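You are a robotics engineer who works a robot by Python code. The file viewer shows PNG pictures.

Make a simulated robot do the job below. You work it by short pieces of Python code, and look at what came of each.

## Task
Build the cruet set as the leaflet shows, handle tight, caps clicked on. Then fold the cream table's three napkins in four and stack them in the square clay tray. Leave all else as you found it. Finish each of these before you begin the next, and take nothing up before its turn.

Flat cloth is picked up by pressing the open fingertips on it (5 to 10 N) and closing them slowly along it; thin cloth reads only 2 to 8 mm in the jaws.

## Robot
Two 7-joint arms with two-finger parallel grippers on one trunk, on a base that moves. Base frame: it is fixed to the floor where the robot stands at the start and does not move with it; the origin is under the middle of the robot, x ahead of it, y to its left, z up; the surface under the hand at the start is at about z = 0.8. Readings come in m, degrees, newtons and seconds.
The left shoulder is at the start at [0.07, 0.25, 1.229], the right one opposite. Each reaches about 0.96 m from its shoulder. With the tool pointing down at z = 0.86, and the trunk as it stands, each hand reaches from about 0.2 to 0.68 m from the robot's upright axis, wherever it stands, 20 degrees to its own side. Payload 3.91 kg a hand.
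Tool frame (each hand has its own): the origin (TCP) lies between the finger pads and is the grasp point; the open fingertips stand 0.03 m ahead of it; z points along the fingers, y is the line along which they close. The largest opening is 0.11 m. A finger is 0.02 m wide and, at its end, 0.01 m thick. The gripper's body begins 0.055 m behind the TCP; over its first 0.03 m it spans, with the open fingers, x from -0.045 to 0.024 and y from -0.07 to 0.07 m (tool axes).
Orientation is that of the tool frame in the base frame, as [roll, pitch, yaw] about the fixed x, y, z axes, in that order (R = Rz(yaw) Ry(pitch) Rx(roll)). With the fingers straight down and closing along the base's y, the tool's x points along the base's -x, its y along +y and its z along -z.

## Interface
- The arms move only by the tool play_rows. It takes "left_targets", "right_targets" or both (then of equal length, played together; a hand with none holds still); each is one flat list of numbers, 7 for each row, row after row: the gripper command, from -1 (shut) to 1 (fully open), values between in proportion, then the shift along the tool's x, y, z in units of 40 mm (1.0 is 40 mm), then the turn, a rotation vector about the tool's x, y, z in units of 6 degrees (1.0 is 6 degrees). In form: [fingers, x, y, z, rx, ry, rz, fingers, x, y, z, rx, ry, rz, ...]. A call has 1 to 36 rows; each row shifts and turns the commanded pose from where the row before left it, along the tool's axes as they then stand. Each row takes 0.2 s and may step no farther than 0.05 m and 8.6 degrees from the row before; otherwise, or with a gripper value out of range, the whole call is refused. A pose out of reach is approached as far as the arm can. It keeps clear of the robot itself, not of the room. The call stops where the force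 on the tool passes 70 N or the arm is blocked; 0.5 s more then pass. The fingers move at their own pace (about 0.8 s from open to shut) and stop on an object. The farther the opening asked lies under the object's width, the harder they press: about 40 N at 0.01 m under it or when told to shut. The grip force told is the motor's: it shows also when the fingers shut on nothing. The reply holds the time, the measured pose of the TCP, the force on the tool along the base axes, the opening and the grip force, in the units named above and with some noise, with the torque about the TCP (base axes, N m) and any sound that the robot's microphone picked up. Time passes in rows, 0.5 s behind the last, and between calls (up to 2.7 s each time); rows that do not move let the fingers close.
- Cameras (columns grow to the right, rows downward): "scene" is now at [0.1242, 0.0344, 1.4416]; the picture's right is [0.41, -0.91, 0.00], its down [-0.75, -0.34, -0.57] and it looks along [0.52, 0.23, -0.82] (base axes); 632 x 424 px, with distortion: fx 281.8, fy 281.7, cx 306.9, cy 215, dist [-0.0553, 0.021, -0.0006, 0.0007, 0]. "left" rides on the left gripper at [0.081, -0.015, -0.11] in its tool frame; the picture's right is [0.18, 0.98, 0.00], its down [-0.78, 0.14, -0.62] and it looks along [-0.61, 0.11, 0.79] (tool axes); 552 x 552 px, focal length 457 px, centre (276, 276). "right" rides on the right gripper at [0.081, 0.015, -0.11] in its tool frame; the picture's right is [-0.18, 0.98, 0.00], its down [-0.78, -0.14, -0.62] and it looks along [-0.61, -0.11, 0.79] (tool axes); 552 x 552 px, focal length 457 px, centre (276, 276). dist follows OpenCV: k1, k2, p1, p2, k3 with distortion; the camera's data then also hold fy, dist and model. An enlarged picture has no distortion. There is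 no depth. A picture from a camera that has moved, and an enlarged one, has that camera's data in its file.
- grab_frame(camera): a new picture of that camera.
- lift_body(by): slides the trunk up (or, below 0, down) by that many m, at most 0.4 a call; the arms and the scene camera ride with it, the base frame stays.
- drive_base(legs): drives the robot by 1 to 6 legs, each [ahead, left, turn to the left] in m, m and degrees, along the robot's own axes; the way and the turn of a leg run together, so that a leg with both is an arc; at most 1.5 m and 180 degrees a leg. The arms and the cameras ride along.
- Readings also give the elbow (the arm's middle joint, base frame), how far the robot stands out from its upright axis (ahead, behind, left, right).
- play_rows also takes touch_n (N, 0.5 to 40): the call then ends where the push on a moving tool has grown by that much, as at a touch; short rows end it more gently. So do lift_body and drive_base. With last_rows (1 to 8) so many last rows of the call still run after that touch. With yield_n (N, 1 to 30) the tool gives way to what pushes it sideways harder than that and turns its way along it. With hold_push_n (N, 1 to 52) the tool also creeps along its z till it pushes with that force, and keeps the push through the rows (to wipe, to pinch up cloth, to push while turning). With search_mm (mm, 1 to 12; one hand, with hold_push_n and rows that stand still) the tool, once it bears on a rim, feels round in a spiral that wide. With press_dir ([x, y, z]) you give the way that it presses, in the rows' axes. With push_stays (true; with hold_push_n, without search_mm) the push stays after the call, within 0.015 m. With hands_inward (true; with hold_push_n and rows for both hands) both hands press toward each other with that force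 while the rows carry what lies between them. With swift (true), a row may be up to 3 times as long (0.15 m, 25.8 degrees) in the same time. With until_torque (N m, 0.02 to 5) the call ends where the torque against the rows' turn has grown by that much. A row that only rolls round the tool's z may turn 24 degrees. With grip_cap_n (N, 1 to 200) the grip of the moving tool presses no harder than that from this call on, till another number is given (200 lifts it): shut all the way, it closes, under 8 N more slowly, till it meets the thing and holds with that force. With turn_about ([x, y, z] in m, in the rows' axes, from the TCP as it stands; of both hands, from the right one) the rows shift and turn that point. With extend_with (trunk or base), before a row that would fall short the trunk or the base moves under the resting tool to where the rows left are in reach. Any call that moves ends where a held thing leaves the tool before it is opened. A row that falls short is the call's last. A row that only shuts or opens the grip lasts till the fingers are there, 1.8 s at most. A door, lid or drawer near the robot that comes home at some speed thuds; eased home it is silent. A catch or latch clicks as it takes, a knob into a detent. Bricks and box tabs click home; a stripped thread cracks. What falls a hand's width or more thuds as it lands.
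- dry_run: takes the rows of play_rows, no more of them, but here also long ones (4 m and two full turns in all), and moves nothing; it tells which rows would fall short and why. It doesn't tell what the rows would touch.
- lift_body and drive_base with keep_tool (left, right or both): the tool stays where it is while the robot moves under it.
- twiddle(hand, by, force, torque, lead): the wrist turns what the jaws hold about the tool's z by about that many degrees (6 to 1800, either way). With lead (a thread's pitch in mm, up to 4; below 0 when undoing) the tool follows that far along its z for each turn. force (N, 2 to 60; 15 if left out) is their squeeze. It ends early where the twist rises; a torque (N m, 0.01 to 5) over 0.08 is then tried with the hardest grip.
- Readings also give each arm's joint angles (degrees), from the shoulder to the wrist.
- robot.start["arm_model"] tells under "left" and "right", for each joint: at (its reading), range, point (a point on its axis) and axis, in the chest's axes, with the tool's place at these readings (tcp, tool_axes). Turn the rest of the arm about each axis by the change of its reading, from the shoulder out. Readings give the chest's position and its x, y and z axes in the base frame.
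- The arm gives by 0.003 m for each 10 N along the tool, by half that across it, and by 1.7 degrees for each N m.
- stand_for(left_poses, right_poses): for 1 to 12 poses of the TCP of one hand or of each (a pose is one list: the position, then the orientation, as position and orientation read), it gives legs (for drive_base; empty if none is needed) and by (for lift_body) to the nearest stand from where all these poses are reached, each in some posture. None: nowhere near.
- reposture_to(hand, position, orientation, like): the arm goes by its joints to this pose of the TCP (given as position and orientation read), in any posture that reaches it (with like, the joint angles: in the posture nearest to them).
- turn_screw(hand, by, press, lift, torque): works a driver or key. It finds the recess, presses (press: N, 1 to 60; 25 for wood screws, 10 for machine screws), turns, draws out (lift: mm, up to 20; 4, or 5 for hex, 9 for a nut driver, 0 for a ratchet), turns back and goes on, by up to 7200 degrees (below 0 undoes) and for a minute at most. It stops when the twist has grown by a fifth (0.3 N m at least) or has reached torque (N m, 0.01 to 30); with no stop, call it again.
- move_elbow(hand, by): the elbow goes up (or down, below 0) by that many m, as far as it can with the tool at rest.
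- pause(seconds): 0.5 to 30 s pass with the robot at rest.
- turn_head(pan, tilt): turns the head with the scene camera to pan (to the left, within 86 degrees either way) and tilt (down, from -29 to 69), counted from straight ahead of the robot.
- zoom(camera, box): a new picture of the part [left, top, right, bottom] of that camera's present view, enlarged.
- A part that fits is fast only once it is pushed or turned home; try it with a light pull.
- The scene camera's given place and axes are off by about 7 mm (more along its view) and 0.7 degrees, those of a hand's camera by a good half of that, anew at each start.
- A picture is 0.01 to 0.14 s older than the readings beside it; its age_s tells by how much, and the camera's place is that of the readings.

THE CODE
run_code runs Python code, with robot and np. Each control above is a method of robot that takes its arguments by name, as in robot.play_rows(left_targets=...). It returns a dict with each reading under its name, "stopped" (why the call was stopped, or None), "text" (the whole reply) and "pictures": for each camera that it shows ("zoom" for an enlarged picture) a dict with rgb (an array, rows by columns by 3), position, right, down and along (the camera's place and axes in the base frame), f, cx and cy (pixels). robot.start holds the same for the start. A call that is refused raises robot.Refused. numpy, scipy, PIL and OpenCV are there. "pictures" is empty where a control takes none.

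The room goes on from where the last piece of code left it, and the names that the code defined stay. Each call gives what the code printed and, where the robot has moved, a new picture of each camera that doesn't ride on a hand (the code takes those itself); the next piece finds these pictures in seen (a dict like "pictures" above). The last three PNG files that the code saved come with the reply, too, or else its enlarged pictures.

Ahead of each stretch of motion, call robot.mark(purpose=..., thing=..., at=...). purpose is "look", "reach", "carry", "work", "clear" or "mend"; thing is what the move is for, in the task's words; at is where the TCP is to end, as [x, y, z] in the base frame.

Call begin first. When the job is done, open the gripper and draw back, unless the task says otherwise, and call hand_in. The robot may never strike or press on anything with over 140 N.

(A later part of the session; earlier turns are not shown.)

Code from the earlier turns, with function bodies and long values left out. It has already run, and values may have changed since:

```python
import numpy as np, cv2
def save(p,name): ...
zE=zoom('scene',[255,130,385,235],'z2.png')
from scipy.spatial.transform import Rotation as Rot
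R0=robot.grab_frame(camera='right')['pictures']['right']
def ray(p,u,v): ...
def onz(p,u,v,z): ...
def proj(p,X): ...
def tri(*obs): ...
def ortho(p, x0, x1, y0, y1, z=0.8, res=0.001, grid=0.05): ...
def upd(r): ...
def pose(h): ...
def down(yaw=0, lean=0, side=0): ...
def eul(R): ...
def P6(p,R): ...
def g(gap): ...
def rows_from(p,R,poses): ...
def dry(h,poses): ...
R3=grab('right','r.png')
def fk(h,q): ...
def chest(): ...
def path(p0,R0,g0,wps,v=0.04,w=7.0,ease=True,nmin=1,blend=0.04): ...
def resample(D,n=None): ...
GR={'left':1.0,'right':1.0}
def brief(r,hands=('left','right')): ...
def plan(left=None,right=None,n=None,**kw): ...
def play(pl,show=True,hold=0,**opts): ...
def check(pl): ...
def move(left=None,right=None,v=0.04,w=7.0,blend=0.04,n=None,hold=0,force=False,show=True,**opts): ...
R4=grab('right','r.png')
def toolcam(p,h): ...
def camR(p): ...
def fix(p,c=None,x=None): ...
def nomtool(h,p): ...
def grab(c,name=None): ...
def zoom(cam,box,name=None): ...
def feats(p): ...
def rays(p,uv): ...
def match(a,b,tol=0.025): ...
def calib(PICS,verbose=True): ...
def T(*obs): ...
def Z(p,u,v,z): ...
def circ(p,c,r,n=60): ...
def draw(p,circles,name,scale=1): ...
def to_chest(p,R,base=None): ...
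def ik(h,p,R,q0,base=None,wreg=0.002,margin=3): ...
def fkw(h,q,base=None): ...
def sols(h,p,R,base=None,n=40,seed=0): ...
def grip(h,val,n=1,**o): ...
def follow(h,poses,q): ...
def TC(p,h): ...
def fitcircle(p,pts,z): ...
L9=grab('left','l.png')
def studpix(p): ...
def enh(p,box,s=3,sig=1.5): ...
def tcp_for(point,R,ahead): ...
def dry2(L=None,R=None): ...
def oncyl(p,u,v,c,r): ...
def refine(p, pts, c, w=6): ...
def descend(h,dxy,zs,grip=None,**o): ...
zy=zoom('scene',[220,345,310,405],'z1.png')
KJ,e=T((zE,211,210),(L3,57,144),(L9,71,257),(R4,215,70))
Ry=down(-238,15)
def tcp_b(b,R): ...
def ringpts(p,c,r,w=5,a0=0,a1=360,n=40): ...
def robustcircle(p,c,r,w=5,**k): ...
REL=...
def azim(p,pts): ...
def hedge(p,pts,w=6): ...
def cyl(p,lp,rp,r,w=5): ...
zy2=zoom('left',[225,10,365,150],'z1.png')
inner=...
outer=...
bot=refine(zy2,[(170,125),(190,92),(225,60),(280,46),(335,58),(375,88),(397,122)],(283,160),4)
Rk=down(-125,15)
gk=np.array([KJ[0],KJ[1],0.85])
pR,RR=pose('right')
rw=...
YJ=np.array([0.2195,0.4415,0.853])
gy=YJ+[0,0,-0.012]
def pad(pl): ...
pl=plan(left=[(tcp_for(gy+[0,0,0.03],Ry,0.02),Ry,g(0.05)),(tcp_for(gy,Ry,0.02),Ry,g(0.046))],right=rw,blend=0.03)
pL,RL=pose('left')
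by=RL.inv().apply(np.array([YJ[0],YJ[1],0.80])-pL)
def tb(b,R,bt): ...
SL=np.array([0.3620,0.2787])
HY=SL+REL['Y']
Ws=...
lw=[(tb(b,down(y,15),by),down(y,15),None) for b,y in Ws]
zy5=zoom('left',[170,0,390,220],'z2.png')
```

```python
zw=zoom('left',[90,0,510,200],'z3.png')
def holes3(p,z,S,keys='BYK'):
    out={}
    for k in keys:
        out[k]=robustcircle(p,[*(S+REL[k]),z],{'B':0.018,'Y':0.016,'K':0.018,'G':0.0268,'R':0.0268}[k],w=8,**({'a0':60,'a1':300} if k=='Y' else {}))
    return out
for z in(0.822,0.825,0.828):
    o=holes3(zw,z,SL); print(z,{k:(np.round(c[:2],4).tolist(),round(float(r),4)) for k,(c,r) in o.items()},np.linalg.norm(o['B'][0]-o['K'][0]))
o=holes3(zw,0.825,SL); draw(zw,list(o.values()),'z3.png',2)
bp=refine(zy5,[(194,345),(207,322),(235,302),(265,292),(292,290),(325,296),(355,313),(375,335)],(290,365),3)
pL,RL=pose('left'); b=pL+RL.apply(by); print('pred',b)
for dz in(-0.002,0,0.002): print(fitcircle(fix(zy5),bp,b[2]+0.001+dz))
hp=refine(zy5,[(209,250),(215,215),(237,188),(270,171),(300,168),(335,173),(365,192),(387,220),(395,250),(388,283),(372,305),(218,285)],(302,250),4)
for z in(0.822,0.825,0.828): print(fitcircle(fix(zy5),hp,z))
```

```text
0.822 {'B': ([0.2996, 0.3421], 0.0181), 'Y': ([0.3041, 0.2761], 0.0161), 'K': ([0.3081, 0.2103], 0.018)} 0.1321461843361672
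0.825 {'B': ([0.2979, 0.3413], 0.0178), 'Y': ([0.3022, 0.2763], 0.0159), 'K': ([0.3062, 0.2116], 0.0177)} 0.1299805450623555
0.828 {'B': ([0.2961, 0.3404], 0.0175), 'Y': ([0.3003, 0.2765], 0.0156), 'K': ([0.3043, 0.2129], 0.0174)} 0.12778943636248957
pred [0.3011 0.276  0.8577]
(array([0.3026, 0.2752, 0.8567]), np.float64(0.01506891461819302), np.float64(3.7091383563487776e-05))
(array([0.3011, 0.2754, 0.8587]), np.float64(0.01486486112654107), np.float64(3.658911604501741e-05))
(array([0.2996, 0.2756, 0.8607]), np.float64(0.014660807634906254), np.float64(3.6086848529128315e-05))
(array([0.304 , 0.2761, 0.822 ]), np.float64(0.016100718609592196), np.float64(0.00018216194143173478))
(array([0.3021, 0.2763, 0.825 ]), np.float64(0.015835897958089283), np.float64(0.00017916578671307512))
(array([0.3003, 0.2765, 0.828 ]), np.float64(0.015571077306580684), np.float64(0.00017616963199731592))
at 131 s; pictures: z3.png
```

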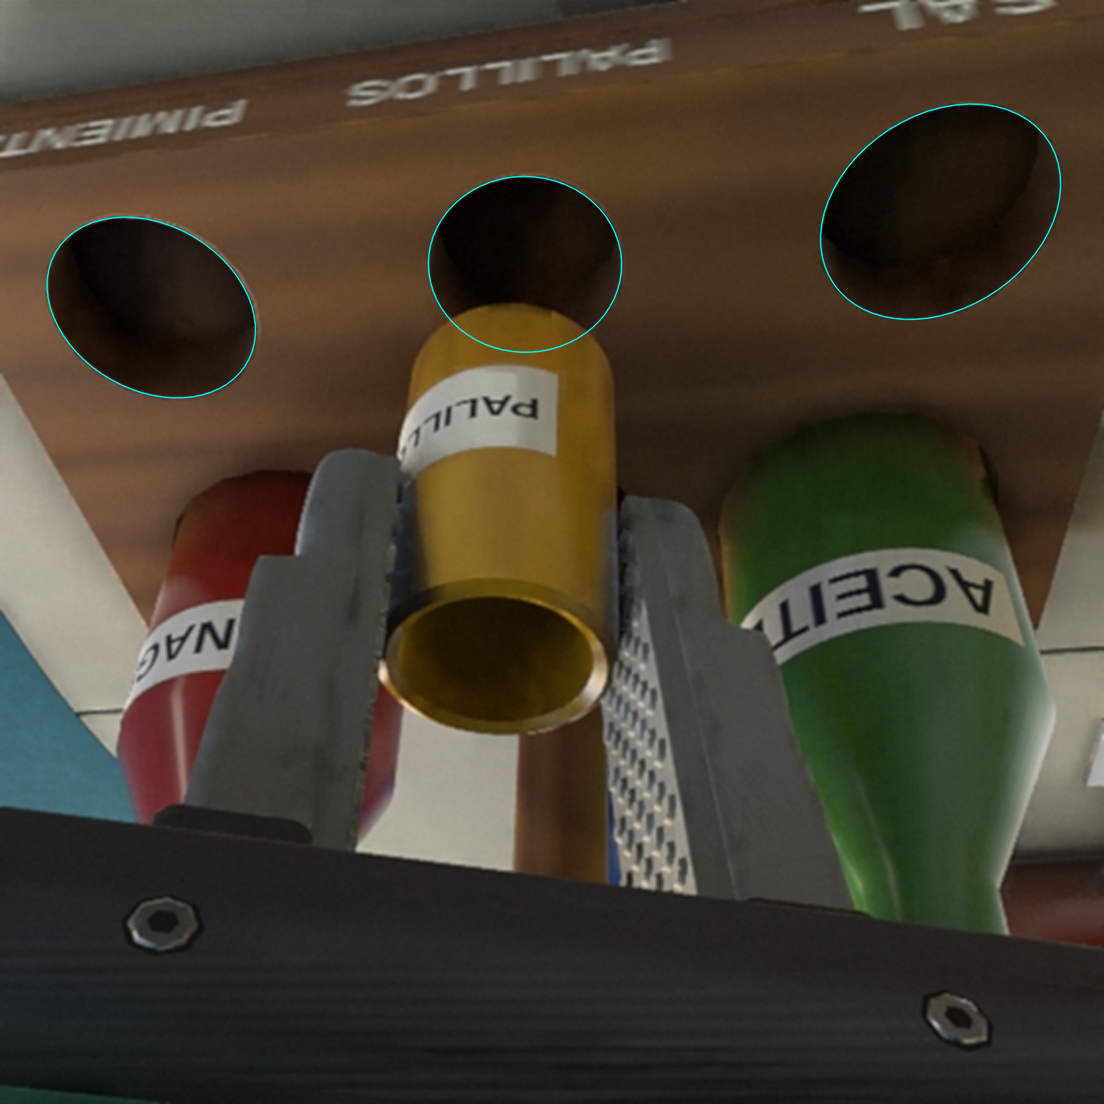

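```python
z0=pose('left')[0][2]
r=descend('left',[0.0021,0.0007],[z0-0.006,z0-0.013,z0-0.020,z0-0.026]+list(np.arange(z0-0.029,0.857,-0.003)),touch_n=4)
L22=grab('left','l.png'); zk2=zoom('right',[195,15,340,160],'z1.png')
```

```text
t 134.3 stopped: stopped in row 13 (left hand): the force on the tool changed by as much as was asked; the commanded pose now lies on the row's line, as far along as the tool got
 left p [0.2978, 0.2784, 0.8703] o [180.0, 14.9, 164.9] F [0.2, 0.3, -0.1] T [-0.04, 0.04, -0.01] gap 0.0281 gf 39.7
    q [27.7, 25.5, -78.9, 122.5, 18.4, -95.6, 67.9] elbow [0.205, 0.6552, 1.001]
 left joints allow a turn about the tool's z of: [310.0, -160.0]
 stopped in row 13 (left hand): the force on the tool changed by as much as was asked; the commanded pose now lies on the row's line, as far along as the tool got
at 134 s; pictures: scene, l.png, z1.png
```

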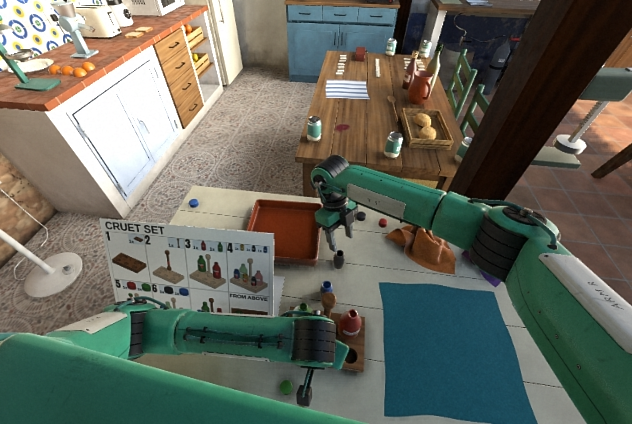

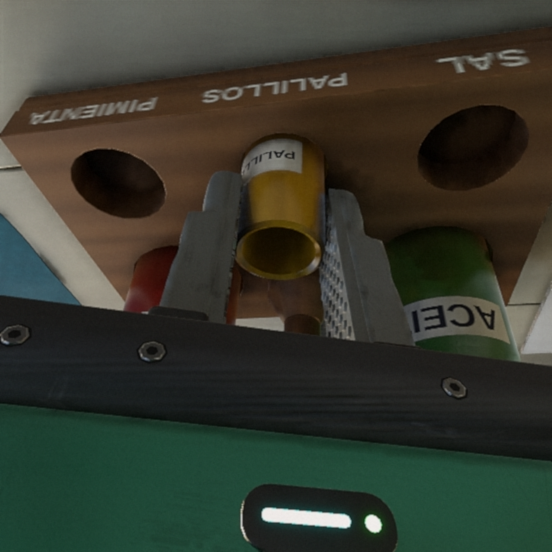

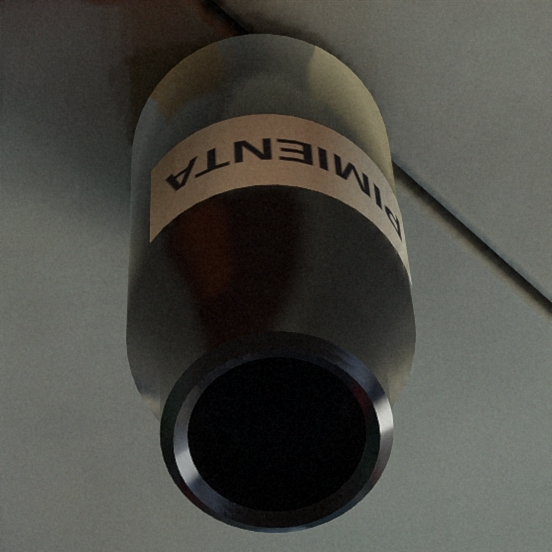

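```python
outer=refine(zk2,[(161,440),(170,475),(200,510),(240,529),(278,533),(320,526),(360,501),(385,468),(394,432)],(277,435),4)
inner=refine(zk2,[(188,432),(200,392),(235,364),(278,357),(325,368),(355,396),(366,432),(355,474),(322,502),(278,511),(232,501),(200,472)],(277,434),3)
bot=refine(zk2,[(142,110),(160,78),(200,48),(260,34),(315,45),(355,70),(380,105)],(262,155),4)
for z in(0.858,0.861,0.864): print(fitcircle(fix(zk2),inner,z),fitcircle(fix(zk2),outer,z-0.001))
for z in(0.799,0.802): print(fitcircle(fix(zk2),bot,z))
print(T((zk2,277,434),(zE,211,210)),T((zk2,277,434),(L9,71,257)))
```

```text
(array([0.5655, 0.2766, 0.858 ]), np.float64(0.010082837822654038), np.float64(6.487821825727769e-05)) (array([0.565 , 0.2761, 0.857 ]), np.float64(0.013277238499020521), np.float64(5.485507399181043e-05))
(array([0.5669, 0.2781, 0.861 ]), np.float64(0.009903645758277428), np.float64(6.372520343411389e-05)) (array([0.5664, 0.2776, 0.86  ]), np.float64(0.013042665198084674), np.float64(5.388593152593282e-05))
(array([0.5684, 0.2796, 0.864 ]), np.float64(0.00972445369393412), np.float64(6.257218857257975e-05)) (array([0.5679, 0.2791, 0.863 ]), np.float64(0.01280809189718221), np.float64(5.2916789036171544e-05))
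(array([0.5653, 0.2771, 0.799 ]), np.float64(0.01727201715388282), np.float64(4.0337207166674105e-05))
(array([0.5663, 0.2782, 0.802 ]), np.float64(0.017044559217425637), np.float64(3.9806000066217734e-05))
(array([0.569 , 0.2791, 0.8638]), [0.0007, 0.0007]) (array([0.567 , 0.2756, 0.8592]), [0.0018, 0.0018])
at 134 s; pictures: none, as the robot has not moved
```

```python
KJ=np.array([0.5666,0.278,0.861]); gk=KJ+[0,0,-0.005]
pL,RL=pose('left')
lw=[(pL+RL.apply([0,0,-0.08]),None,g(0.042)),([0.24,0.42,1.0],down(-15,12),g(0.05)),([0.215,0.60,1.0],down(-10,10),g(0.05))]
rw=[(tcp_for(gk+[0,0,0.03],Rk,0.026),Rk,g(0.05)),(tcp_for(gk,Rk,0.026),Rk,g(0.044))]
pl=plan(left=lw,right=rw,blend=0.03)
if check(pl):
    robot.mark(purpose='clear',thing='yellow jar',at=[0.215,0.60,1.0])
    r=grip('left',g(0.042))
    robot.mark(purpose='reach',thing='black jar',at=[float(a) for a in rw[-1][0]])
    r=play(pl)
    zk3=zoom('right',[170,70,370,270],'z1.png'); draw(zk3,[(KJ+[0,0,-0.001],0.013),(KJ+[0,0,-0.059],0.017)],'z1.png')
    zs=zoom('scene',[270,270,390,380],'z2.png')
```

```text
12 rows: left hand would fall short: row 6, 7, 8, 9, 10, 11, 12 (row 6: joint 4 at its end (1 is at the shoulder); short by 0.041 m and 1.0 degrees; the last pose is in reach with the trunk moved by 0.1 m; with extend_with the robot looks for a place from which the rows are in reach)
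at 134 s; pictures: scene
```

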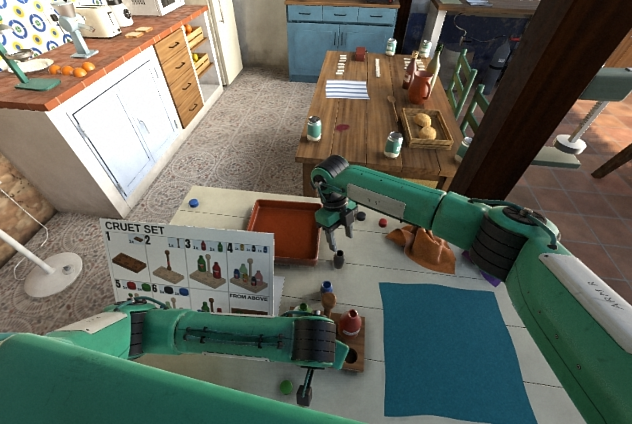

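```python
lw=[(pL+RL.apply([0,0,-0.055]),None,g(0.042)),([0.255,0.40,0.905],down(-15,12),g(0.05)),([0.24,0.62,0.89],down(-15,10),g(0.05))]
pl=plan(left=lw,right=rw,blend=0.025)
if check(pl):
    robot.mark(purpose='clear',thing='yellow jar',at=[0.24,0.62,0.89])
    r=grip('left',g(0.042))
    robot.mark(purpose='reach',thing='black jar',at=[float(a) for a in rw[-1][0]])
    r=play(pl)
    zk3=zoom('right',[170,70,370,270],'z1.png'); draw(zk3,[(KJ+[0,0,-0.001],0.013),(KJ+[0,0,-0.059],0.017)],'z1.png')
    zs=zoom('scene',[270,270,390,380],'z2.png')
```

```text
12 rows: every row is in reach
t 134.8 stopped: None
 left p [0.298, 0.2778, 0.8703] o [-179.9, 14.9, 164.9] F [0.1, 0.3, 0.5] T [-0.04, 0.03, 0.0] gap 0.0423 gf 0.1
    q [27.7, 25.4, -78.9, 122.5, 18.5, -95.6, 67.8] elbow [0.205, 0.6541, 1.001]
 left joints allow a turn about the tool's z of: [310.0, -160.0]
t 138.3 stopped: None
 left p [0.2399, 0.6208, 0.8904] o [179.8, 10.3, 165.1] F [0.3, 0.2, 0.5] T [-0.02, 0.05, -0.01] gap 0.0487 gf 0.0
    q [16.5, 85.5, -70.7, 135.8, 32.8, -53.0, 53.5] elbow [0.0498, 0.8982, 1.28]
 right p [0.5704, 0.2822, 0.8812] o [179.9, 15.1, 55.2] F [-0.2, -0.1, -0.2] T [0.0, -0.04, 0.0] gap 0.0438 gf 0.1
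    q [66.9, -0.6, -93.1, 55.7, -107.0, 89.9, 4.1] elbow [0.397, 0.025, 1.1689]
 left joints allow a turn about the tool's z of: [220.0, -120.0]
 right joints allow a turn about the tool's z of: [170.0, -170.0]
at 138 s; pictures: scene, z1.png, z2.png
```

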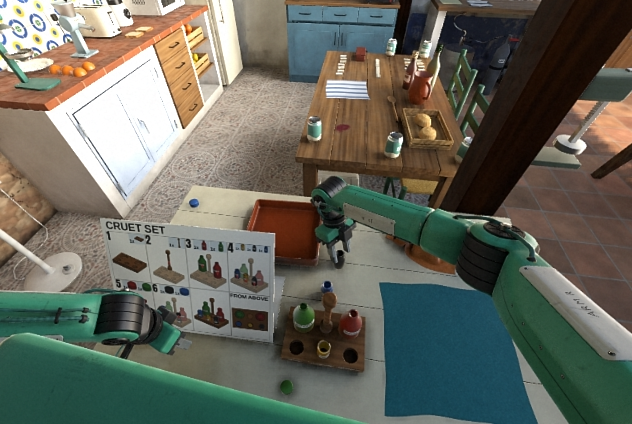

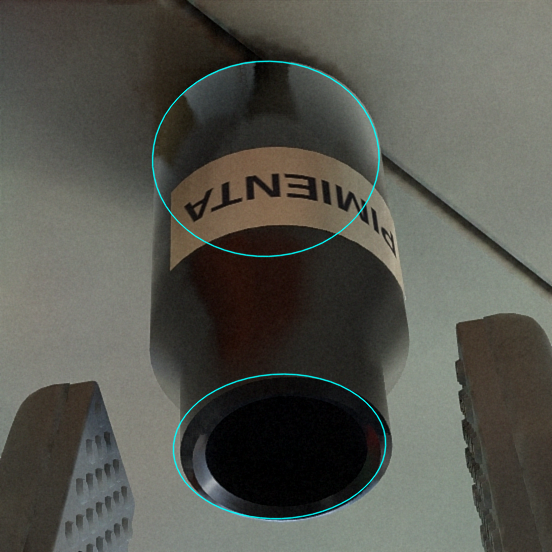

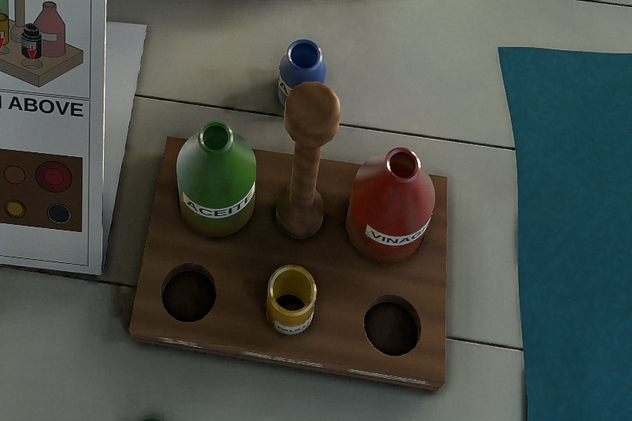

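```python
r=grip('right',-1)
pR,RR=pose('right'); bk=RR.inv().apply(np.array([KJ[0],KJ[1],0.80])-pR); print(bk)
SR=np.array([0.3629,0.2822]); HK=SR+REL['K']
Ws=[([KJ[0]-0.005,KJ[1]-0.01,0.88],-115),([0.46,0.15,0.895],-50),([0.34,0.135,0.89],0),([HK[0]-0.003,HK[1]-0.01,0.87],22),([HK[0],HK[1],0.856],24)]
rw=[(tb(b,down(y,15),bk),down(y,15),None) for b,y in Ws]
robot.mark(purpose='carry',thing='black jar',at=[float(a) for a in tb([*HK,0.81],down(24,15),bk)])
r=move(right=rw,w=8.3,blend=0.025)
R23=grab('right','r.png'); zk4=zoom('right',[160,0,390,230],'z2.png')
```

```text
t 139.1 stopped: None
 right p [0.5697, 0.2835, 0.8813] o [-180.0, 15.2, 55.2] F [-0.4, -0.3, -0.3] T [0.04, -0.04, 0.0] gap 0.0244 gf 40.0
    q [66.9, -0.8, -93.1, 55.5, -107.0, 90.0, 4.0] elbow [0.3969, 0.026, 1.1691]
 right joints allow a turn about the tool's z of: [170.0, -170.0]
[0.0153 0.0006 0.0801]
21 rows: every row is in reach
t 143.8 stopped: None
 right p [0.3023, 0.2094, 0.9365] o [179.7, 15.2, -156.3] F [-0.4, -0.6, -0.8] T [0.09, -0.04, 0.03] gap 0.0244 gf 40.0
    q [78.1, 22.0, -119.8, 131.0, -138.0, 74.1, -82.3] elbow [0.3969, -0.1331, 1.239]
 right joints allow a turn about the tool's z of: [300.0, -120.0]
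at 144 s; pictures: scene, r.png, z2.png
```

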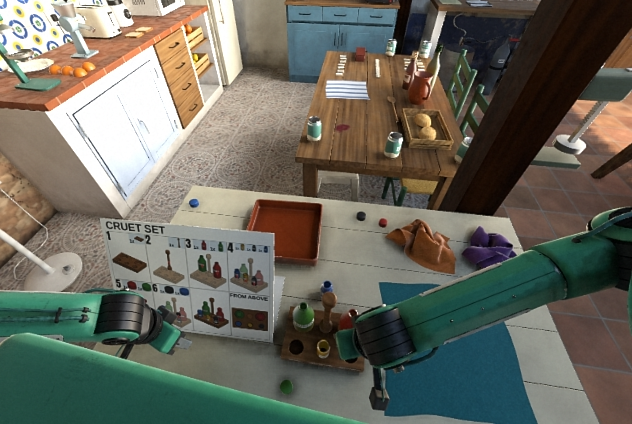

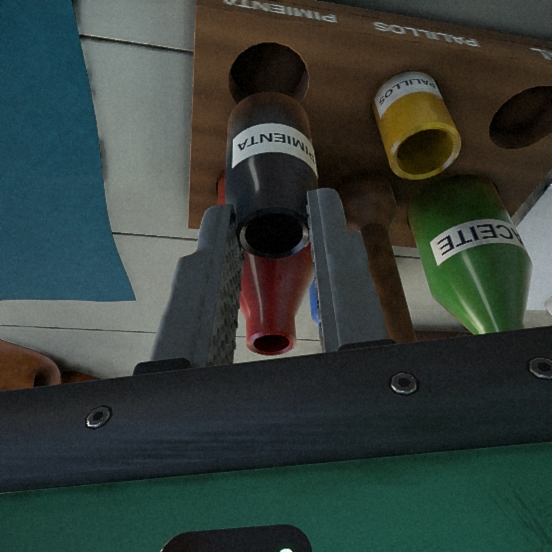

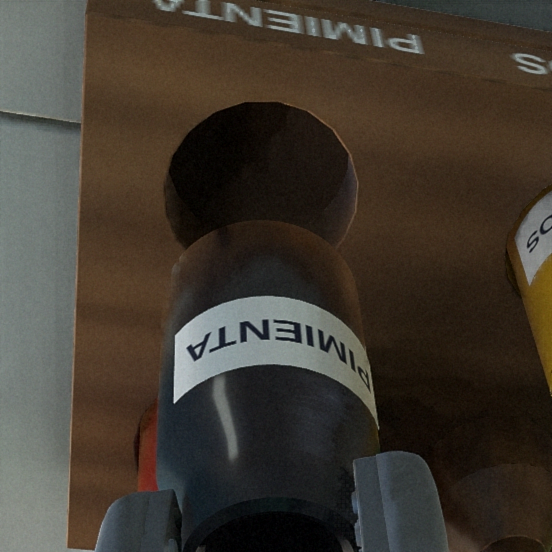

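```python
hp=refine(zk4,[(165,195),(170,160),(190,130),(222,109),(262,101),(300,109),(332,132),(352,162),(358,192),(352,222),(340,243),(172,228)],(262,190),4)
for z in(0.822,0.825,0.828): print('K',fitcircle(fix(zk4),hp,z))
hb=refine(R23,[(489,130),(495,110),(512,95),(535,87),(549,87),(548,137),(525,147),(505,148),(493,141)],(528,117),3)
for z in(0.822,0.825,0.828): print('B',fitcircle(fix(R23),hb,z), np.linalg.norm(fitcircle(fix(R23),hb,z)[0]-fitcircle(fix(zk4),hp,z)[0]))
bp=refine(zk4,[(174,268),(188,247),(212,230),(240,222),(265,220),(295,225),(320,237),(340,255)],(262,300),3)
pR,RR=pose('right'); b=pR+RR.apply(bk); print('pred',b)
for dz in(-0.002,0,0.002): print(fitcircle(fix(zk4),bp,b[2]+0.001+dz))
```

```text
K (array([0.3082, 0.2132, 0.822 ]), np.float64(0.018419639492065328), np.float64(0.0002910049450025494))
K (array([0.3065, 0.2127, 0.825 ]), np.float64(0.01814028866618211), np.float64(0.0002865915865480663))
K (array([0.3049, 0.2122, 0.828 ]), np.float64(0.017860937840304826), np.float64(0.00028217822809083193))
B (array([0.2991, 0.3464, 0.822 ]), np.float64(0.018368956249490403), np.float64(0.0002955946845090117)) 0.1334976298820948
B (array([0.2976, 0.3438, 0.825 ]), np.float64(0.018090374081745794), np.float64(0.00029111171841453634)) 0.13147301516709942
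B (array([0.2961, 0.3413, 0.828 ]), np.float64(0.01781179191400015), np.float64(0.000286628752320682)) 0.12944840045210512
pred [0.3076 0.2129 0.8552]
(array([0.3109, 0.2124, 0.8542]), np.float64(0.017309772659741613), np.float64(2.719019486819088e-05))
(array([0.3096, 0.212 , 0.8562]), np.float64(0.0171007273378458), np.float64(2.6861826426347046e-05))
(array([0.3082, 0.2116, 0.8582]), np.float64(0.01689168201594994), np.float64(2.6533457983993203e-05))
at 144 s; pictures: none, as the robot has not moved
```

```python
z0=pose('right')[0][2]
r=descend('right',[-0.0022,0.0008],[z0-0.006,z0-0.013,z0-0.019,z0-0.024]+list(np.arange(z0-0.027,0.878,-0.003)),touch_n=4)
R24=grab('right','r.png')
Rb=down(-135,15); gb=np.array([0.4605,0.2965,0.856]); pR,RR=pose('right')
rw=[(pR+RR.apply([0,0,-0.03])+[-0.005,-0.01,0.06],None,g(0.04)),([0.37,0.16,1.02],down(-40,15),g(0.045)),([0.47,0.25,1.01],down(-115,15),g(0.05)),(tcp_for(gb+[0,0,0.07],Rb,0.026),Rb,g(0.05))]
check(plan(right=rw+[(tcp_for(gb,Rb,0.026),Rb,g(0.055))],w=8.3))
```

```text
t 147.1 stopped: stopped in row 13 (right hand): the force on the tool changed by as much as was asked; the commanded pose now lies on the row's line, as far along as the tool got
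 right p [0.3002, 0.2107, 0.8914] o [179.7, 15.1, -156.3] F [-0.3, -0.6, -0.8] T [0.1, -0.04, 0.03] gap 0.0244 gf 39.8
    q [73.6, 21.2, -122.7, 126.3, -143.2, 71.8, -82.2] elbow [0.3909, -0.1281, 1.2091]
 right joints allow a turn about the tool's z of: [300.0, -120.0]
 stopped in row 13 (right hand): the force on the tool changed by as much as was asked; the commanded pose now lies on the row's line, as far along as the tool got
26 rows: every row is in reach
at 147 s; pictures: scene, r.png
```

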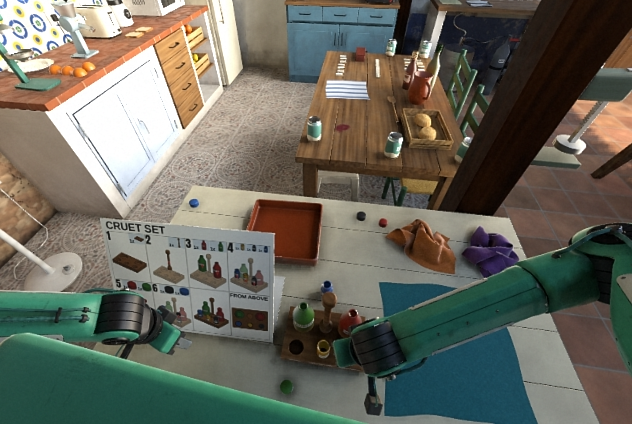

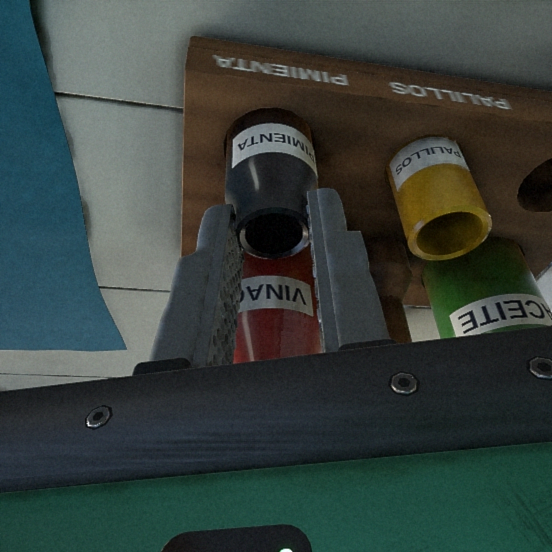

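```python
def boxpts(lo,hi,s=0.01):
    ax=[np.linspace(a,b,max(2,int(np.ceil((b-a)/s))+1)) for a,b in zip(lo,hi)]
    return np.stack(np.meshgrid(*ax,indexing='ij'),-1).reshape(-1,3)
def handpts(h,gr):
    gap=max((gr+1)*0.055,0.0); s=-1 if h=='left' else 1; P={}
    P['fing']=np.vstack([boxpts((-0.01,gap/2,0.012),(0.01,gap/2+0.011,0.03),0.005),boxpts((-0.011,gap/2,-0.055),(0.011,gap/2+0.02,0.012))]); P['fing']=np.vstack([P['fing'],P['fing']*[1,-1,1]])
    P['body']=np.vstack([boxpts((-0.045,-0.07,-0.085),(0.024,0.07,-0.055)),boxpts((-0.05,-0.07,-0.125),(0.03,0.07,-0.085),0.02)])
    P['cam']=np.vstack([boxpts((0.065,0.015*s-0.022,-0.145),(0.115,0.015*s+0.022,-0.095)),boxpts((0.03,0.01*s-0.012,-0.15),(0.08,0.01*s+0.012,-0.12))])
    a=np.linspace(0,2*np.pi,16); P['wrist']=np.vstack([np.c_[0.05*np.cos(a),0.05*np.sin(a),np.full(16,z)] for z in np.linspace(-0.24,-0.125,7)])
    return P
def dcyl(P,c,r,z0,z1):
    dr=np.linalg.norm(P[:,:2]-np.array(c),axis=1)-r; dz=np.maximum(z0-P[:,2],P[:,2]-z1)
    return np.where((dr>0)&(dz>0),np.hypot(dr,dz),np.maximum(dr,dz))
LF0=np.array([0.308,0.412,0.80]); LFu=np.array([-0.045,0.42,0.0]); LFv=np.array([0.153,0.017,0.256])
def dleaf(P):
    Q=P-LF0; a=np.clip(Q@LFu/(LFu@LFu),0,1); b=np.clip(Q@LFv/(LFv@LFv),0,1); return np.linalg.norm(Q-a[:,None]*LFu-b[:,None]*LFv,axis=1)
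S_=np.array([0.3625,0.2805])
OB={'knob':(S_,0.016,0.965,1.0),'shaft':(S_,0.008,0.8,0.97),'gneck':(S_+REL['G'],0.012,0.8,0.924),'gbody':(S_+REL['G'],0.026,0.8,0.895),'rneck':(S_+REL['R'],0.012,0.8,0.924),'rbody':(S_+REL['R'],0.026,0.8,0.895),
    'yellow':(S_+REL['Y'],0.015,0.8,0.864),'black':(S_+REL['K'],0.017,0.8,0.872),'blue':([0.4605,0.2965],0.017,0.8,0.862)}
def clear(h,poses,skip=(),gapmin=None,lim=0.03):
    best={}
    p0,R0_=pose(h); seq=[(p0,R0_,GR[h])]+list(poses); dense=[]
    for a,b in zip(seq[:-1],seq[1:]):
        for s in(0.5,1): dense.append((a[0]*(1-s)+np.array(b[0])*s,a[1]*Rot.from_rotvec((a[1].inv()*b[1]).as_rotvec()*s),b[2]))
    for i,(p,R,gr) in enumerate(dense):
        if gapmin: gr=max(gr,g(gapmin))
        for part,pts in handpts(h,gr).items():
            W=R.apply(pts)+p
            ds={k:dcyl(W,*v).min() for k,v in OB.items() if k not in skip}; ds['leaflet']=dleaf(W).min(); ds['table']=W[:,2].min()-0.8
            for k,d in ds.items():
                if k not in skip and d<best.get((part,k),(9,))[0]: best[(part,k)]=(round(float(d),3),i//2)
    print(h,'clearances:',{k:v for k,v in sorted(best.items(),key=lambda kv:kv[1]) if v[0]<lim})
    return min(v[0] for v in best.values())
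GR['right']=g(0.04)
pl=plan(right=rw,w=8.3,blend=0.03); c1=clear('right',pl['right'],skip=('black',))
clear('right',plan(right=rw+[(tcp_for(gb,Rb,0.026),Rb,g(0.044))],w=8.3,blend=0.03)['right'],skip=('black','blue'))
if c1>0.008 and check(pl):
    robot.mark(purpose='clear',thing='black jar',at=[float(a) for a in rw[0][0]])
    r=grip('right',g(0.04))
    robot.mark(purpose='reach',thing='blue jar',at=[float(a) for a in tcp_for(gb,Rb,0.026)])
    r=play(pl); R25=grab('right','r.png'); zb=zoom('right',[195,15,345,165],'z1.png')
```

```text
right clearances: {('fing', 'yellow'): (0.019, 0), ('fing', 'rbody'): (0.027, 0)}
right clearances: {('fing', 'yellow'): (0.018, 0), ('fing', 'rbody'): (0.027, 0)}
23 rows: every row is in reach
t 147.6 stopped: None
 right p [0.3001, 0.2108, 0.8909] o [179.8, 15.1, -156.3] F [-0.1, -0.7, -0.2] T [0.1, -0.01, 0.03] gap 0.0403 gf 0.1
    q [73.6, 21.1, -122.7, 126.2, -143.2, 71.8, -82.3] elbow [0.3909, -0.1281, 1.2091]
 right joints allow a turn about the tool's z of: [300.0, -120.0]
t 152.7 stopped: None
 right p [0.4643, 0.3011, 0.9519] o [-180.0, 14.9, 45.0] F [0.0, -0.4, -0.4] T [0.03, 0.0, -0.01] gap 0.0493 gf 0.0
    q [69.5, 6.1, -92.2, 83.1, -101.7, 95.7, 33.5] elbow [0.4039, -0.0221, 1.1869]
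 right joints allow a turn about the tool's z of: [140.0, -200.0]
at 153 s; pictures: scene, r.png, z1.png
```

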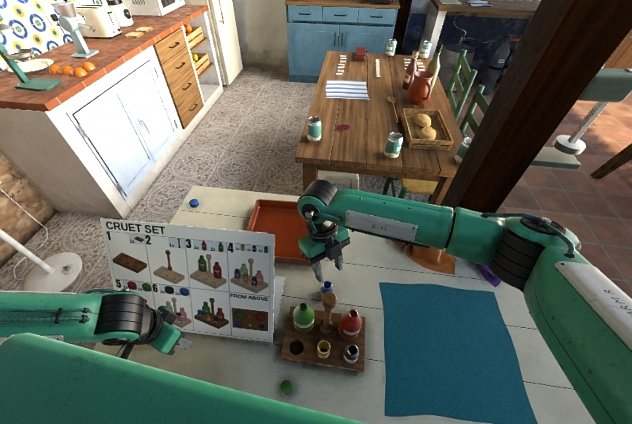

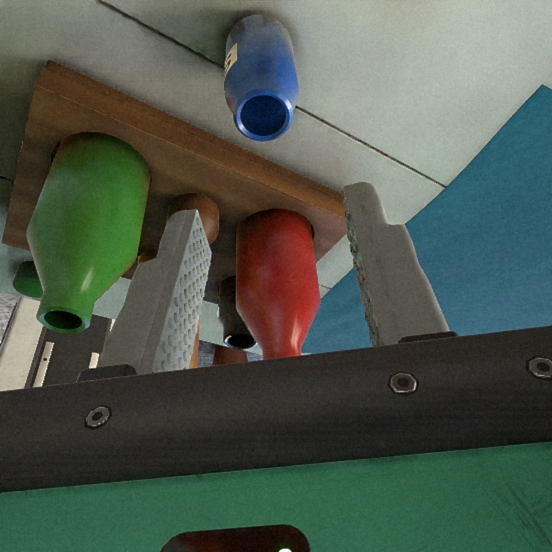

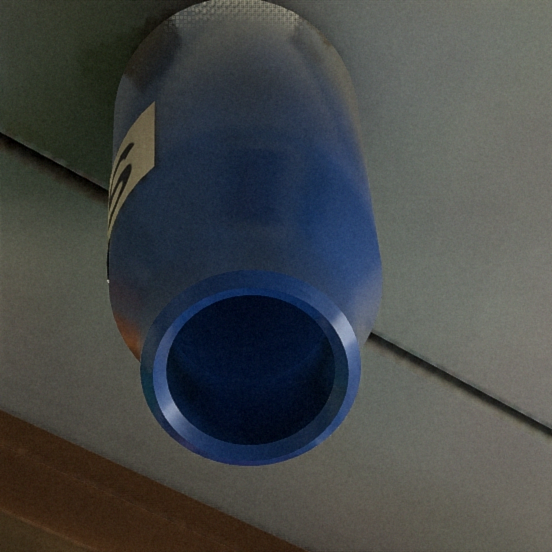

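```python
def fit_r(p,pts,r,z0):
    # circle of known radius: solve for the height too
    f=lambda z: fitcircle(fix(p),pts,z)[1]-r
    z=z0-f(z0)*0.004/(f(z0+0.004)-f(z0)); return fitcircle(fix(p),pts,z)
outer=refine(zb,[(140,372),(148,410),(175,443),(212,461),(250,466),(290,459),(330,436),(353,403),(361,368)],(250,370),4)
inner=refine(zb,[(166,370),(178,330),(210,303),(250,295),(295,305),(324,332),(334,368),(324,408),(293,436),(250,445),(207,436),(177,408)],(250,370),3)
print(fit_r(zb,outer,0.01304,0.86),fit_r(zb,inner,0.0099,0.861),fitcircle(fix(zb),inner,0.861))
BJ=fitcircle(fix(zb),inner,0.861)[0]; BJ[:2]-=0.0003
gb=BJ+[0,0,-0.005]
rw=[(tcp_for(gb+[0,0,0.03],Rb,0.026),Rb,g(0.048)),(tcp_for(gb,Rb,0.026),Rb,g(0.044))]
pl=plan(right=rw,v=0.025,blend=0.015); c1=clear('right',pl['right'],skip=('blue',))
if abs(fit_r(zb,inner,0.0099,0.861)[0][2]-0.861)<0.003 and c1>0.01 and check(pl):
    r=play(pl)
    zb2=zoom('right',[170,70,370,270],'z1.png'); draw(zb2,[(BJ+[0,0,-0.001],0.013),(BJ+[0,0,-0.059],0.017)],'z1.png')
    r=grip('right',-1); zb3=zoom('right',[170,70,370,270],'z2.png')
```

```text
(array([0.458 , 0.2977, 0.8602]), np.float64(0.01303999999998897), np.float64(7.400043076073032e-05)) (array([0.4588, 0.2982, 0.8616]), np.float64(0.009899999999983658), np.float64(4.503364826171155e-05)) (array([0.4585, 0.298 , 0.861 ]), np.float64(0.009934192902351563), np.float64(4.5189186777131254e-05))
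right clearances: {('body', 'gneck'): (0.029, 4)}
5 rows: every row is in reach
t 154.0 stopped: None
 right p [0.4634, 0.3025, 0.8806] o [179.9, 15.1, 45.0] F [-0.2, -0.6, -0.2] T [0.06, -0.03, -0.01] gap 0.0452 gf 0.1
    q [64.8, 4.2, -95.8, 76.5, -105.6, 90.2, 30.4] elbow [0.392, -0.0091, 1.155]
 right joints allow a turn about the tool's z of: [160.0, -200.0]
t 155.1 stopped: None
 right p [0.4631, 0.3023, 0.8807] o [180.0, 15.2, 45.0] F [-0.1, -0.6, -0.3] T [0.06, -0.01, -0.01] gap 0.0246 gf 39.6
    q [64.8, 4.2, -95.8, 76.4, -105.5, 90.3, 30.4] elbow [0.392, -0.0091, 1.155]
 right joints allow a turn about the tool's z of: [160.0, -200.0]
at 155 s; pictures: scene, z1.png, z2.png
```

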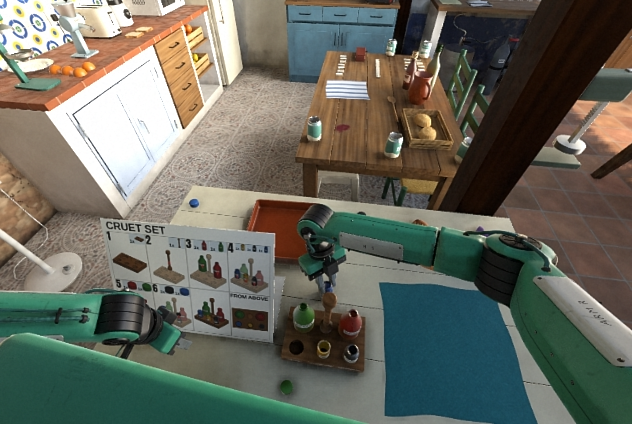

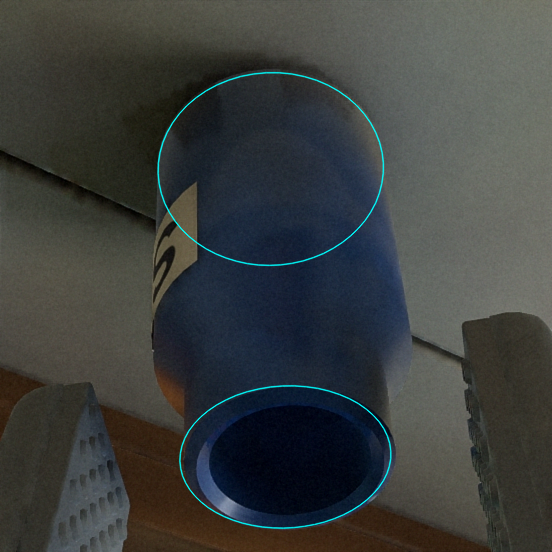

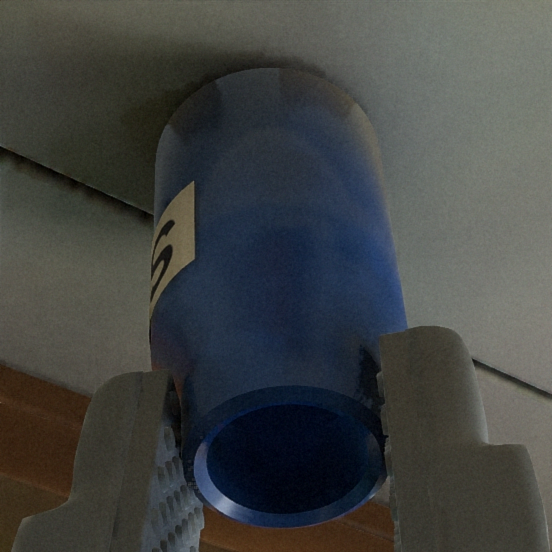

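```python
pR,RR=pose('right'); bb=RR.inv().apply(np.array([BJ[0],BJ[1],0.80])-pR); print(bb)
HB=np.array([0.2976,0.3438]); OB.pop('blue')
def jarclear(poses,bt,r,hgt,skip=()):
    best={}
    a=np.linspace(0,2*np.pi,20); ring=np.vstack([np.c_[r*np.cos(a),r*np.sin(a),np.full(20,z)] for z in(0,hgt/2,hgt)])
    for i,(p,R,_) in enumerate(poses):
        W=ring+p+R.apply(bt)
        for k,v in OB.items():
            if k not in skip: best[k]=min(best.get(k,9),round(float(dcyl(W,*v).min()),3))
    print('load clearances',{k:v for k,v in best.items() if v<0.03}); return min(best.values())
for yq in(-60,-50):
    Ws=[([BJ[0],BJ[1]+0.005,0.94],-130),([0.39,0.345,0.965],-100),([HB[0]+0.005,HB[1]+0.004,0.955],yq-10),([HB[0],HB[1],0.90],yq),([HB[0],HB[1],0.856],yq)]
    rw=[(tb(b,down(y,15),bb),down(y,15),None) for b,y in Ws]
    pl=plan(right=rw,w=8.3,blend=0.02); c1=clear('right',pl['right']); c2=jarclear(pl['right'],bb,0.017,0.061)
    ok=check(plan(right=rw+[(tb([*HB,0.805],down(yq,15),bb),None,None)],w=8.3,blend=0.02))
    if ok and min(c1,c2)>0.01: break
print(ok,yq)
if ok and min(c1,c2)>0.01:
    robot.mark(purpose='carry',thing='blue jar',at=[float(a) for a in tb([*HB,0.81],down(yq,15),bb)])
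    r=play(pl); R26=grab('right','r.png'); zb4=zoom('right',[160,0,390,230],'z2.png')
```

```text
[ 0.0147 -0.0002  0.0796]
right clearances: {('fing', 'gbody'): (0.028, 14)}
load clearances {'gbody': 0.022}
16 rows: every row is in reach
True -60
t 158.6 stopped: None
 right p [0.2938, 0.3503, 0.9368] o [-179.9, 15.1, 120.1] F [-0.1, -0.7, -0.2] T [0.11, -0.02, 0.0] gap 0.0246 gf 40.0
    q [76.9, -7.0, -112.5, 105.2, -109.5, 89.1, -2.4] elbow [0.4128, 0.0679, 1.2301]
 right joints allow a turn about the tool's z of: [190.0, -170.0]
at 159 s; pictures: scene, r.png, z2.png
```

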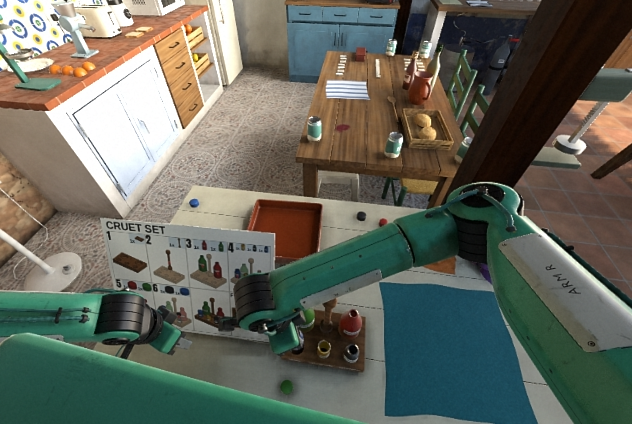

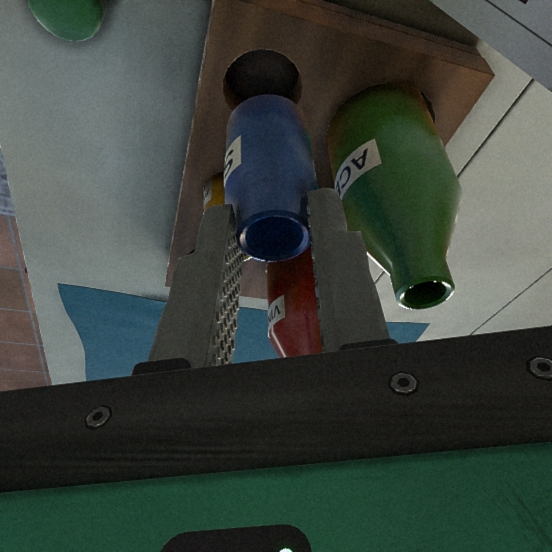

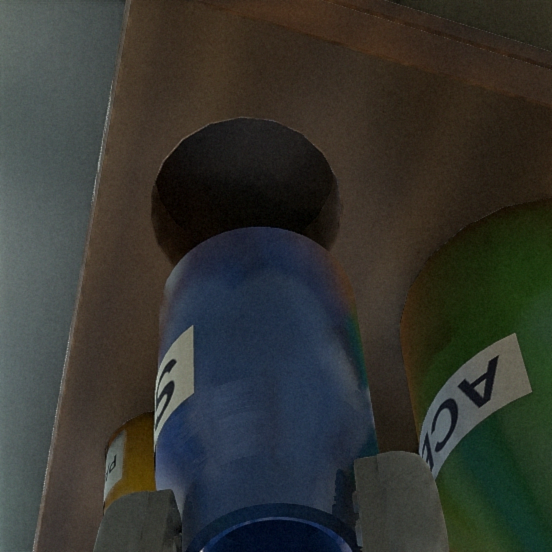

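```python
hp=refine(zb4,[(151,208),(157,175),(178,145),(208,125),(245,118),(285,126),(315,147),(335,178),(341,208),(336,235),(157,240)],(246,208),4)
for z in(0.822,0.825,0.828): print('B',fitcircle(fix(zb4),hp,z))
bp=refine(zb4,[(167,280),(182,258),(207,238),(235,229),(260,227),(290,231),(315,243),(338,262)],(258,305),3)
pR,RR=pose('right'); b=pR+RR.apply(bb); print('pred',b)
for dz in(-0.002,0,0.002): print(fitcircle(fix(zb4),bp,b[2]+0.001+dz))
zgt=zoom('right',[380,245,472,337],'z1.png')
print('corner',Z(R26,495,75,0.825), 'green mouth',Z(R26,425,294,0.9235))
```

```text
B (array([0.2963, 0.3414, 0.822 ]), np.float64(0.018512191096477806), np.float64(0.00032988817986838795))
B (array([0.2957, 0.3431, 0.825 ]), np.float64(0.018231711838688235), np.float64(0.0003248900253257844))
B (array([0.2951, 0.3447, 0.828 ]), np.float64(0.017951232580887256), np.float64(0.0003198918707929474))
pred [0.2968 0.3444 0.8561]
(array([0.2975, 0.3419, 0.8551]), np.float64(0.017247806855731778), np.float64(5.012068868748276e-05))
(array([0.297 , 0.3432, 0.8571]), np.float64(0.01703863753240534), np.float64(4.951286007192843e-05))
(array([0.2965, 0.3445, 0.8591]), np.float64(0.016829468209087758), np.float64(4.8905031456859815e-05))
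corner [0.3939 0.3838 0.825 ] green mouth [0.3599 0.3384 0.9235]
at 159 s; pictures: z1.png
```

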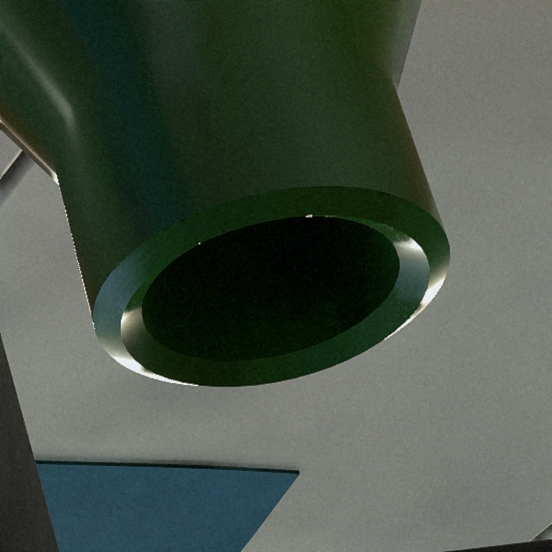

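```python
z0=pose('right')[0][2]
r=descend('right',[-0.0015,0.0003],[z0-0.006,z0-0.013,z0-0.019,z0-0.024]+list(np.arange(z0-0.027,0.878,-0.003)),touch_n=4)
R27=grab('right','r.png')
zc=zoom('scene',[340,195,405,240],'z1.png')
print('red cap',T((R3,344,172),(R0,370,266),(zE,469,131),(R4,164,227)))
print('black cap',T((R3,406,173),(zE,384,91),(R4,221,229)))
```

```text
t 161.8 stopped: stopped in row 13 (right hand): the force on the tool changed by as much as was asked; the commanded pose now lies on the row's line, as far along as the tool got
 right p [0.2924, 0.3508, 0.891] o [-179.9, 15.1, 120.0] F [-0.3, -0.4, -0.7] T [0.08, -0.07, 0.0] gap 0.0246 gf 40.1
    q [73.2, -7.8, -116.4, 101.1, -113.1, 85.9, -3.1] elbow [0.405, 0.073, 1.205]
 right joints allow a turn about the tool's z of: [200.0, -170.0]
 stopped in row 13 (right hand): the force on the tool changed by as much as was asked; the commanded pose now lies on the row's line, as far along as the tool got
red cap (array([0.7619, 0.1515, 0.8119]), [0.0014, 0.001, 0.0022, 0.0017])
black cap (array([0.777 , 0.2281, 0.8128]), [0.0018, 0.0015, 0.0012])
at 162 s; pictures: scene, r.png, z1.png
```

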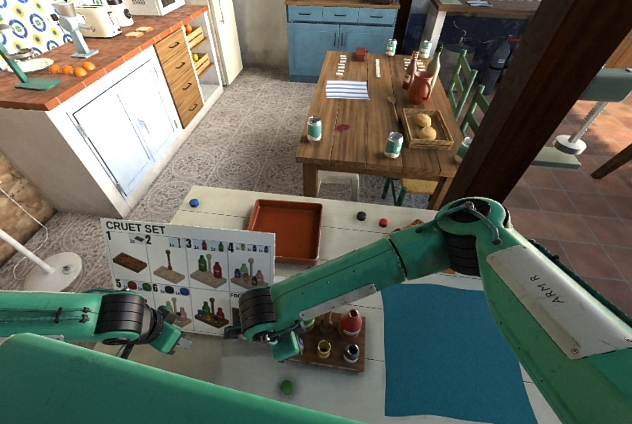

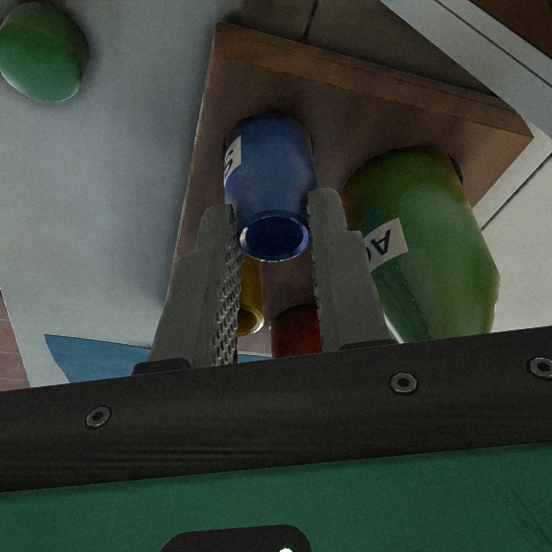

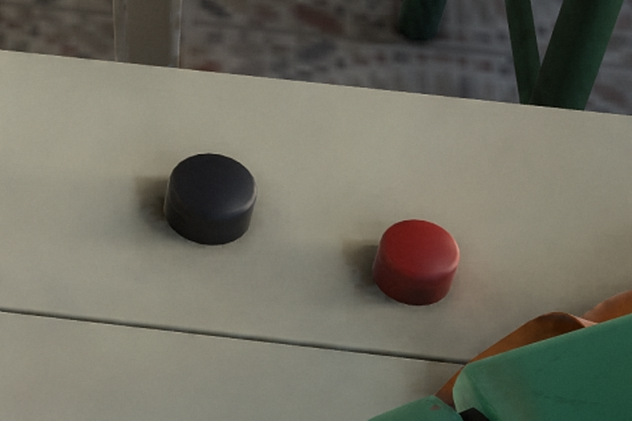

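```python
OB['blue']=(S_+REL['B'],0.017,0.8,0.872)
RC=np.array([0.762,0.1515,0.80]); KC=np.array([0.777,0.228,0.80]); GC=np.array([0.2125,0.3445,0.80])
CT=np.array([0.004,0,0.03])
def tcap(c,R,h=0.005): return np.array(c)+[0,0,h]-R.apply(CT)
pR,RR=pose('right'); up=(pR+[0,0,0.15],RR)
for lean in(20,25,30,35):
    Ra=down(12,lean); Rb_=down(30,lean)
    print(lean,'red',dry2(R=[up,([0.45,0.15,1.05],down(-10,20)),(tcap(RC,Ra,0.08),Ra),(tcap(RC,Ra),Ra),(tcap(RC,Ra,0.15),Ra),(tcap([0.371,0.225,0.97],Rb_),Rb_),(tcap([0.371,0.225,0.91],Rb_),Rb_)])[:170])
    Ra=down(18,lean)
    print(lean,'black',dry2(R=[up,([0.45,0.15,1.05],down(-10,20)),(tcap(KC,Ra,0.08),Ra),(tcap(KC,Ra),Ra)])[:170])
def clear1(h,p,R,gap,skip=()):
    best={}
    for part,pts in handpts(h,g(gap)).items():
        W=R.apply(pts)+p; ds={k:dcyl(W,*v).min() for k,v in OB.items()}; ds['leaflet']=dleaf(W).min()
        for k,d in ds.items():
            if k not in skip and d<0.025: best[(part,k)]=round(float(d),3)
    return best
for lean in(15,20,25,30):
    for yaw in(-30,-45,-60):
        R_=down(yaw,lean); print('green',lean,yaw,clear1('left',tcap([*(S_+REL['G']),0.911],R_),R_,0.04,skip=('gneck','gbody')))
for lean in(25,30):
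    for yaw in(20,35,50):
        R_=down(yaw,lean); print('red',lean,yaw,clear1('right',tcap([*(S_+REL['R']),0.911],R_),R_,0.04,skip=('rneck','rbody')))
```

```text
20 red every row is in reach
20 black right hand would fall short: row 4 (row 4: joint 7 at its end (1 is at the shoulder); short by 0.005 m and 0.0 degrees; the last pose is in reach with the trunk moved by 
25 red every row is in reach
25 black every row is in reach
30 red every row is in reach
30 black every row is in reach
35 red every row is in reach
35 black every row is in reach
green 15 -30 {('fing', 'knob'): 0.013, ('fing', 'shaft'): 0.014, ('body', 'knob'): 0.008}
green 15 -45 {('fing', 'knob'): 0.022, ('fing', 'shaft'): 0.021, ('body', 'knob'): 0.011}
green 15 -60 {('body', 'knob'): 0.014, ('body', 'leaflet'): 0.023}
green 20 -30 {('fing', 'knob'): 0.016, ('fing', 'shaft'): 0.015, ('body', 'knob'): 0.011}
green 20 -45 {('fing', 'shaft'): 0.022, ('body', 'knob'): 0.015}
green 20 -60 {('body', 'knob'): 0.022, ('body', 'leaflet'): 0.02}
green 25 -30 {('fing', 'knob'): 0.019, ('fing', 'shaft'): 0.017, ('body', 'knob'): 0.014}
green 25 -45 {('fing', 'shaft'): 0.022, ('body', 'knob'): 0.022}
green 25 -60 {('body', 'leaflet'): 0.019}
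green 30 -30 {('fing', 'knob'): 0.022, ('fing', 'shaft'): 0.018, ('body', 'knob'): 0.019}
green 30 -45 {('fing', 'shaft'): 0.023}
green 30 -60 {('body', 'leaflet'): 0.019}
red 25 20 {('fing', 'knob'): 0.009, ('fing', 'shaft'): 0.009, ('body', 'knob'): 0.008}
red 25 35 {('fing', 'knob'): 0.017, ('fing', 'shaft'): 0.015, ('body', 'knob'): 0.014}
red 25 50 {('fing', 'shaft'): 0.021, ('body', 'knob'): 0.02}
red 30 20 {('fing', 'knob'): 0.012, ('fing', 'shaft'): 0.01, ('body', 'knob'): 0.011}
red 30 35 {('fing', 'knob'): 0.02, ('fing', 'shaft'): 0.017, ('body', 'knob'): 0.018}
red 30 50 {('fing', 'shaft'): 0.021}
at 162 s; pictures: scene
```

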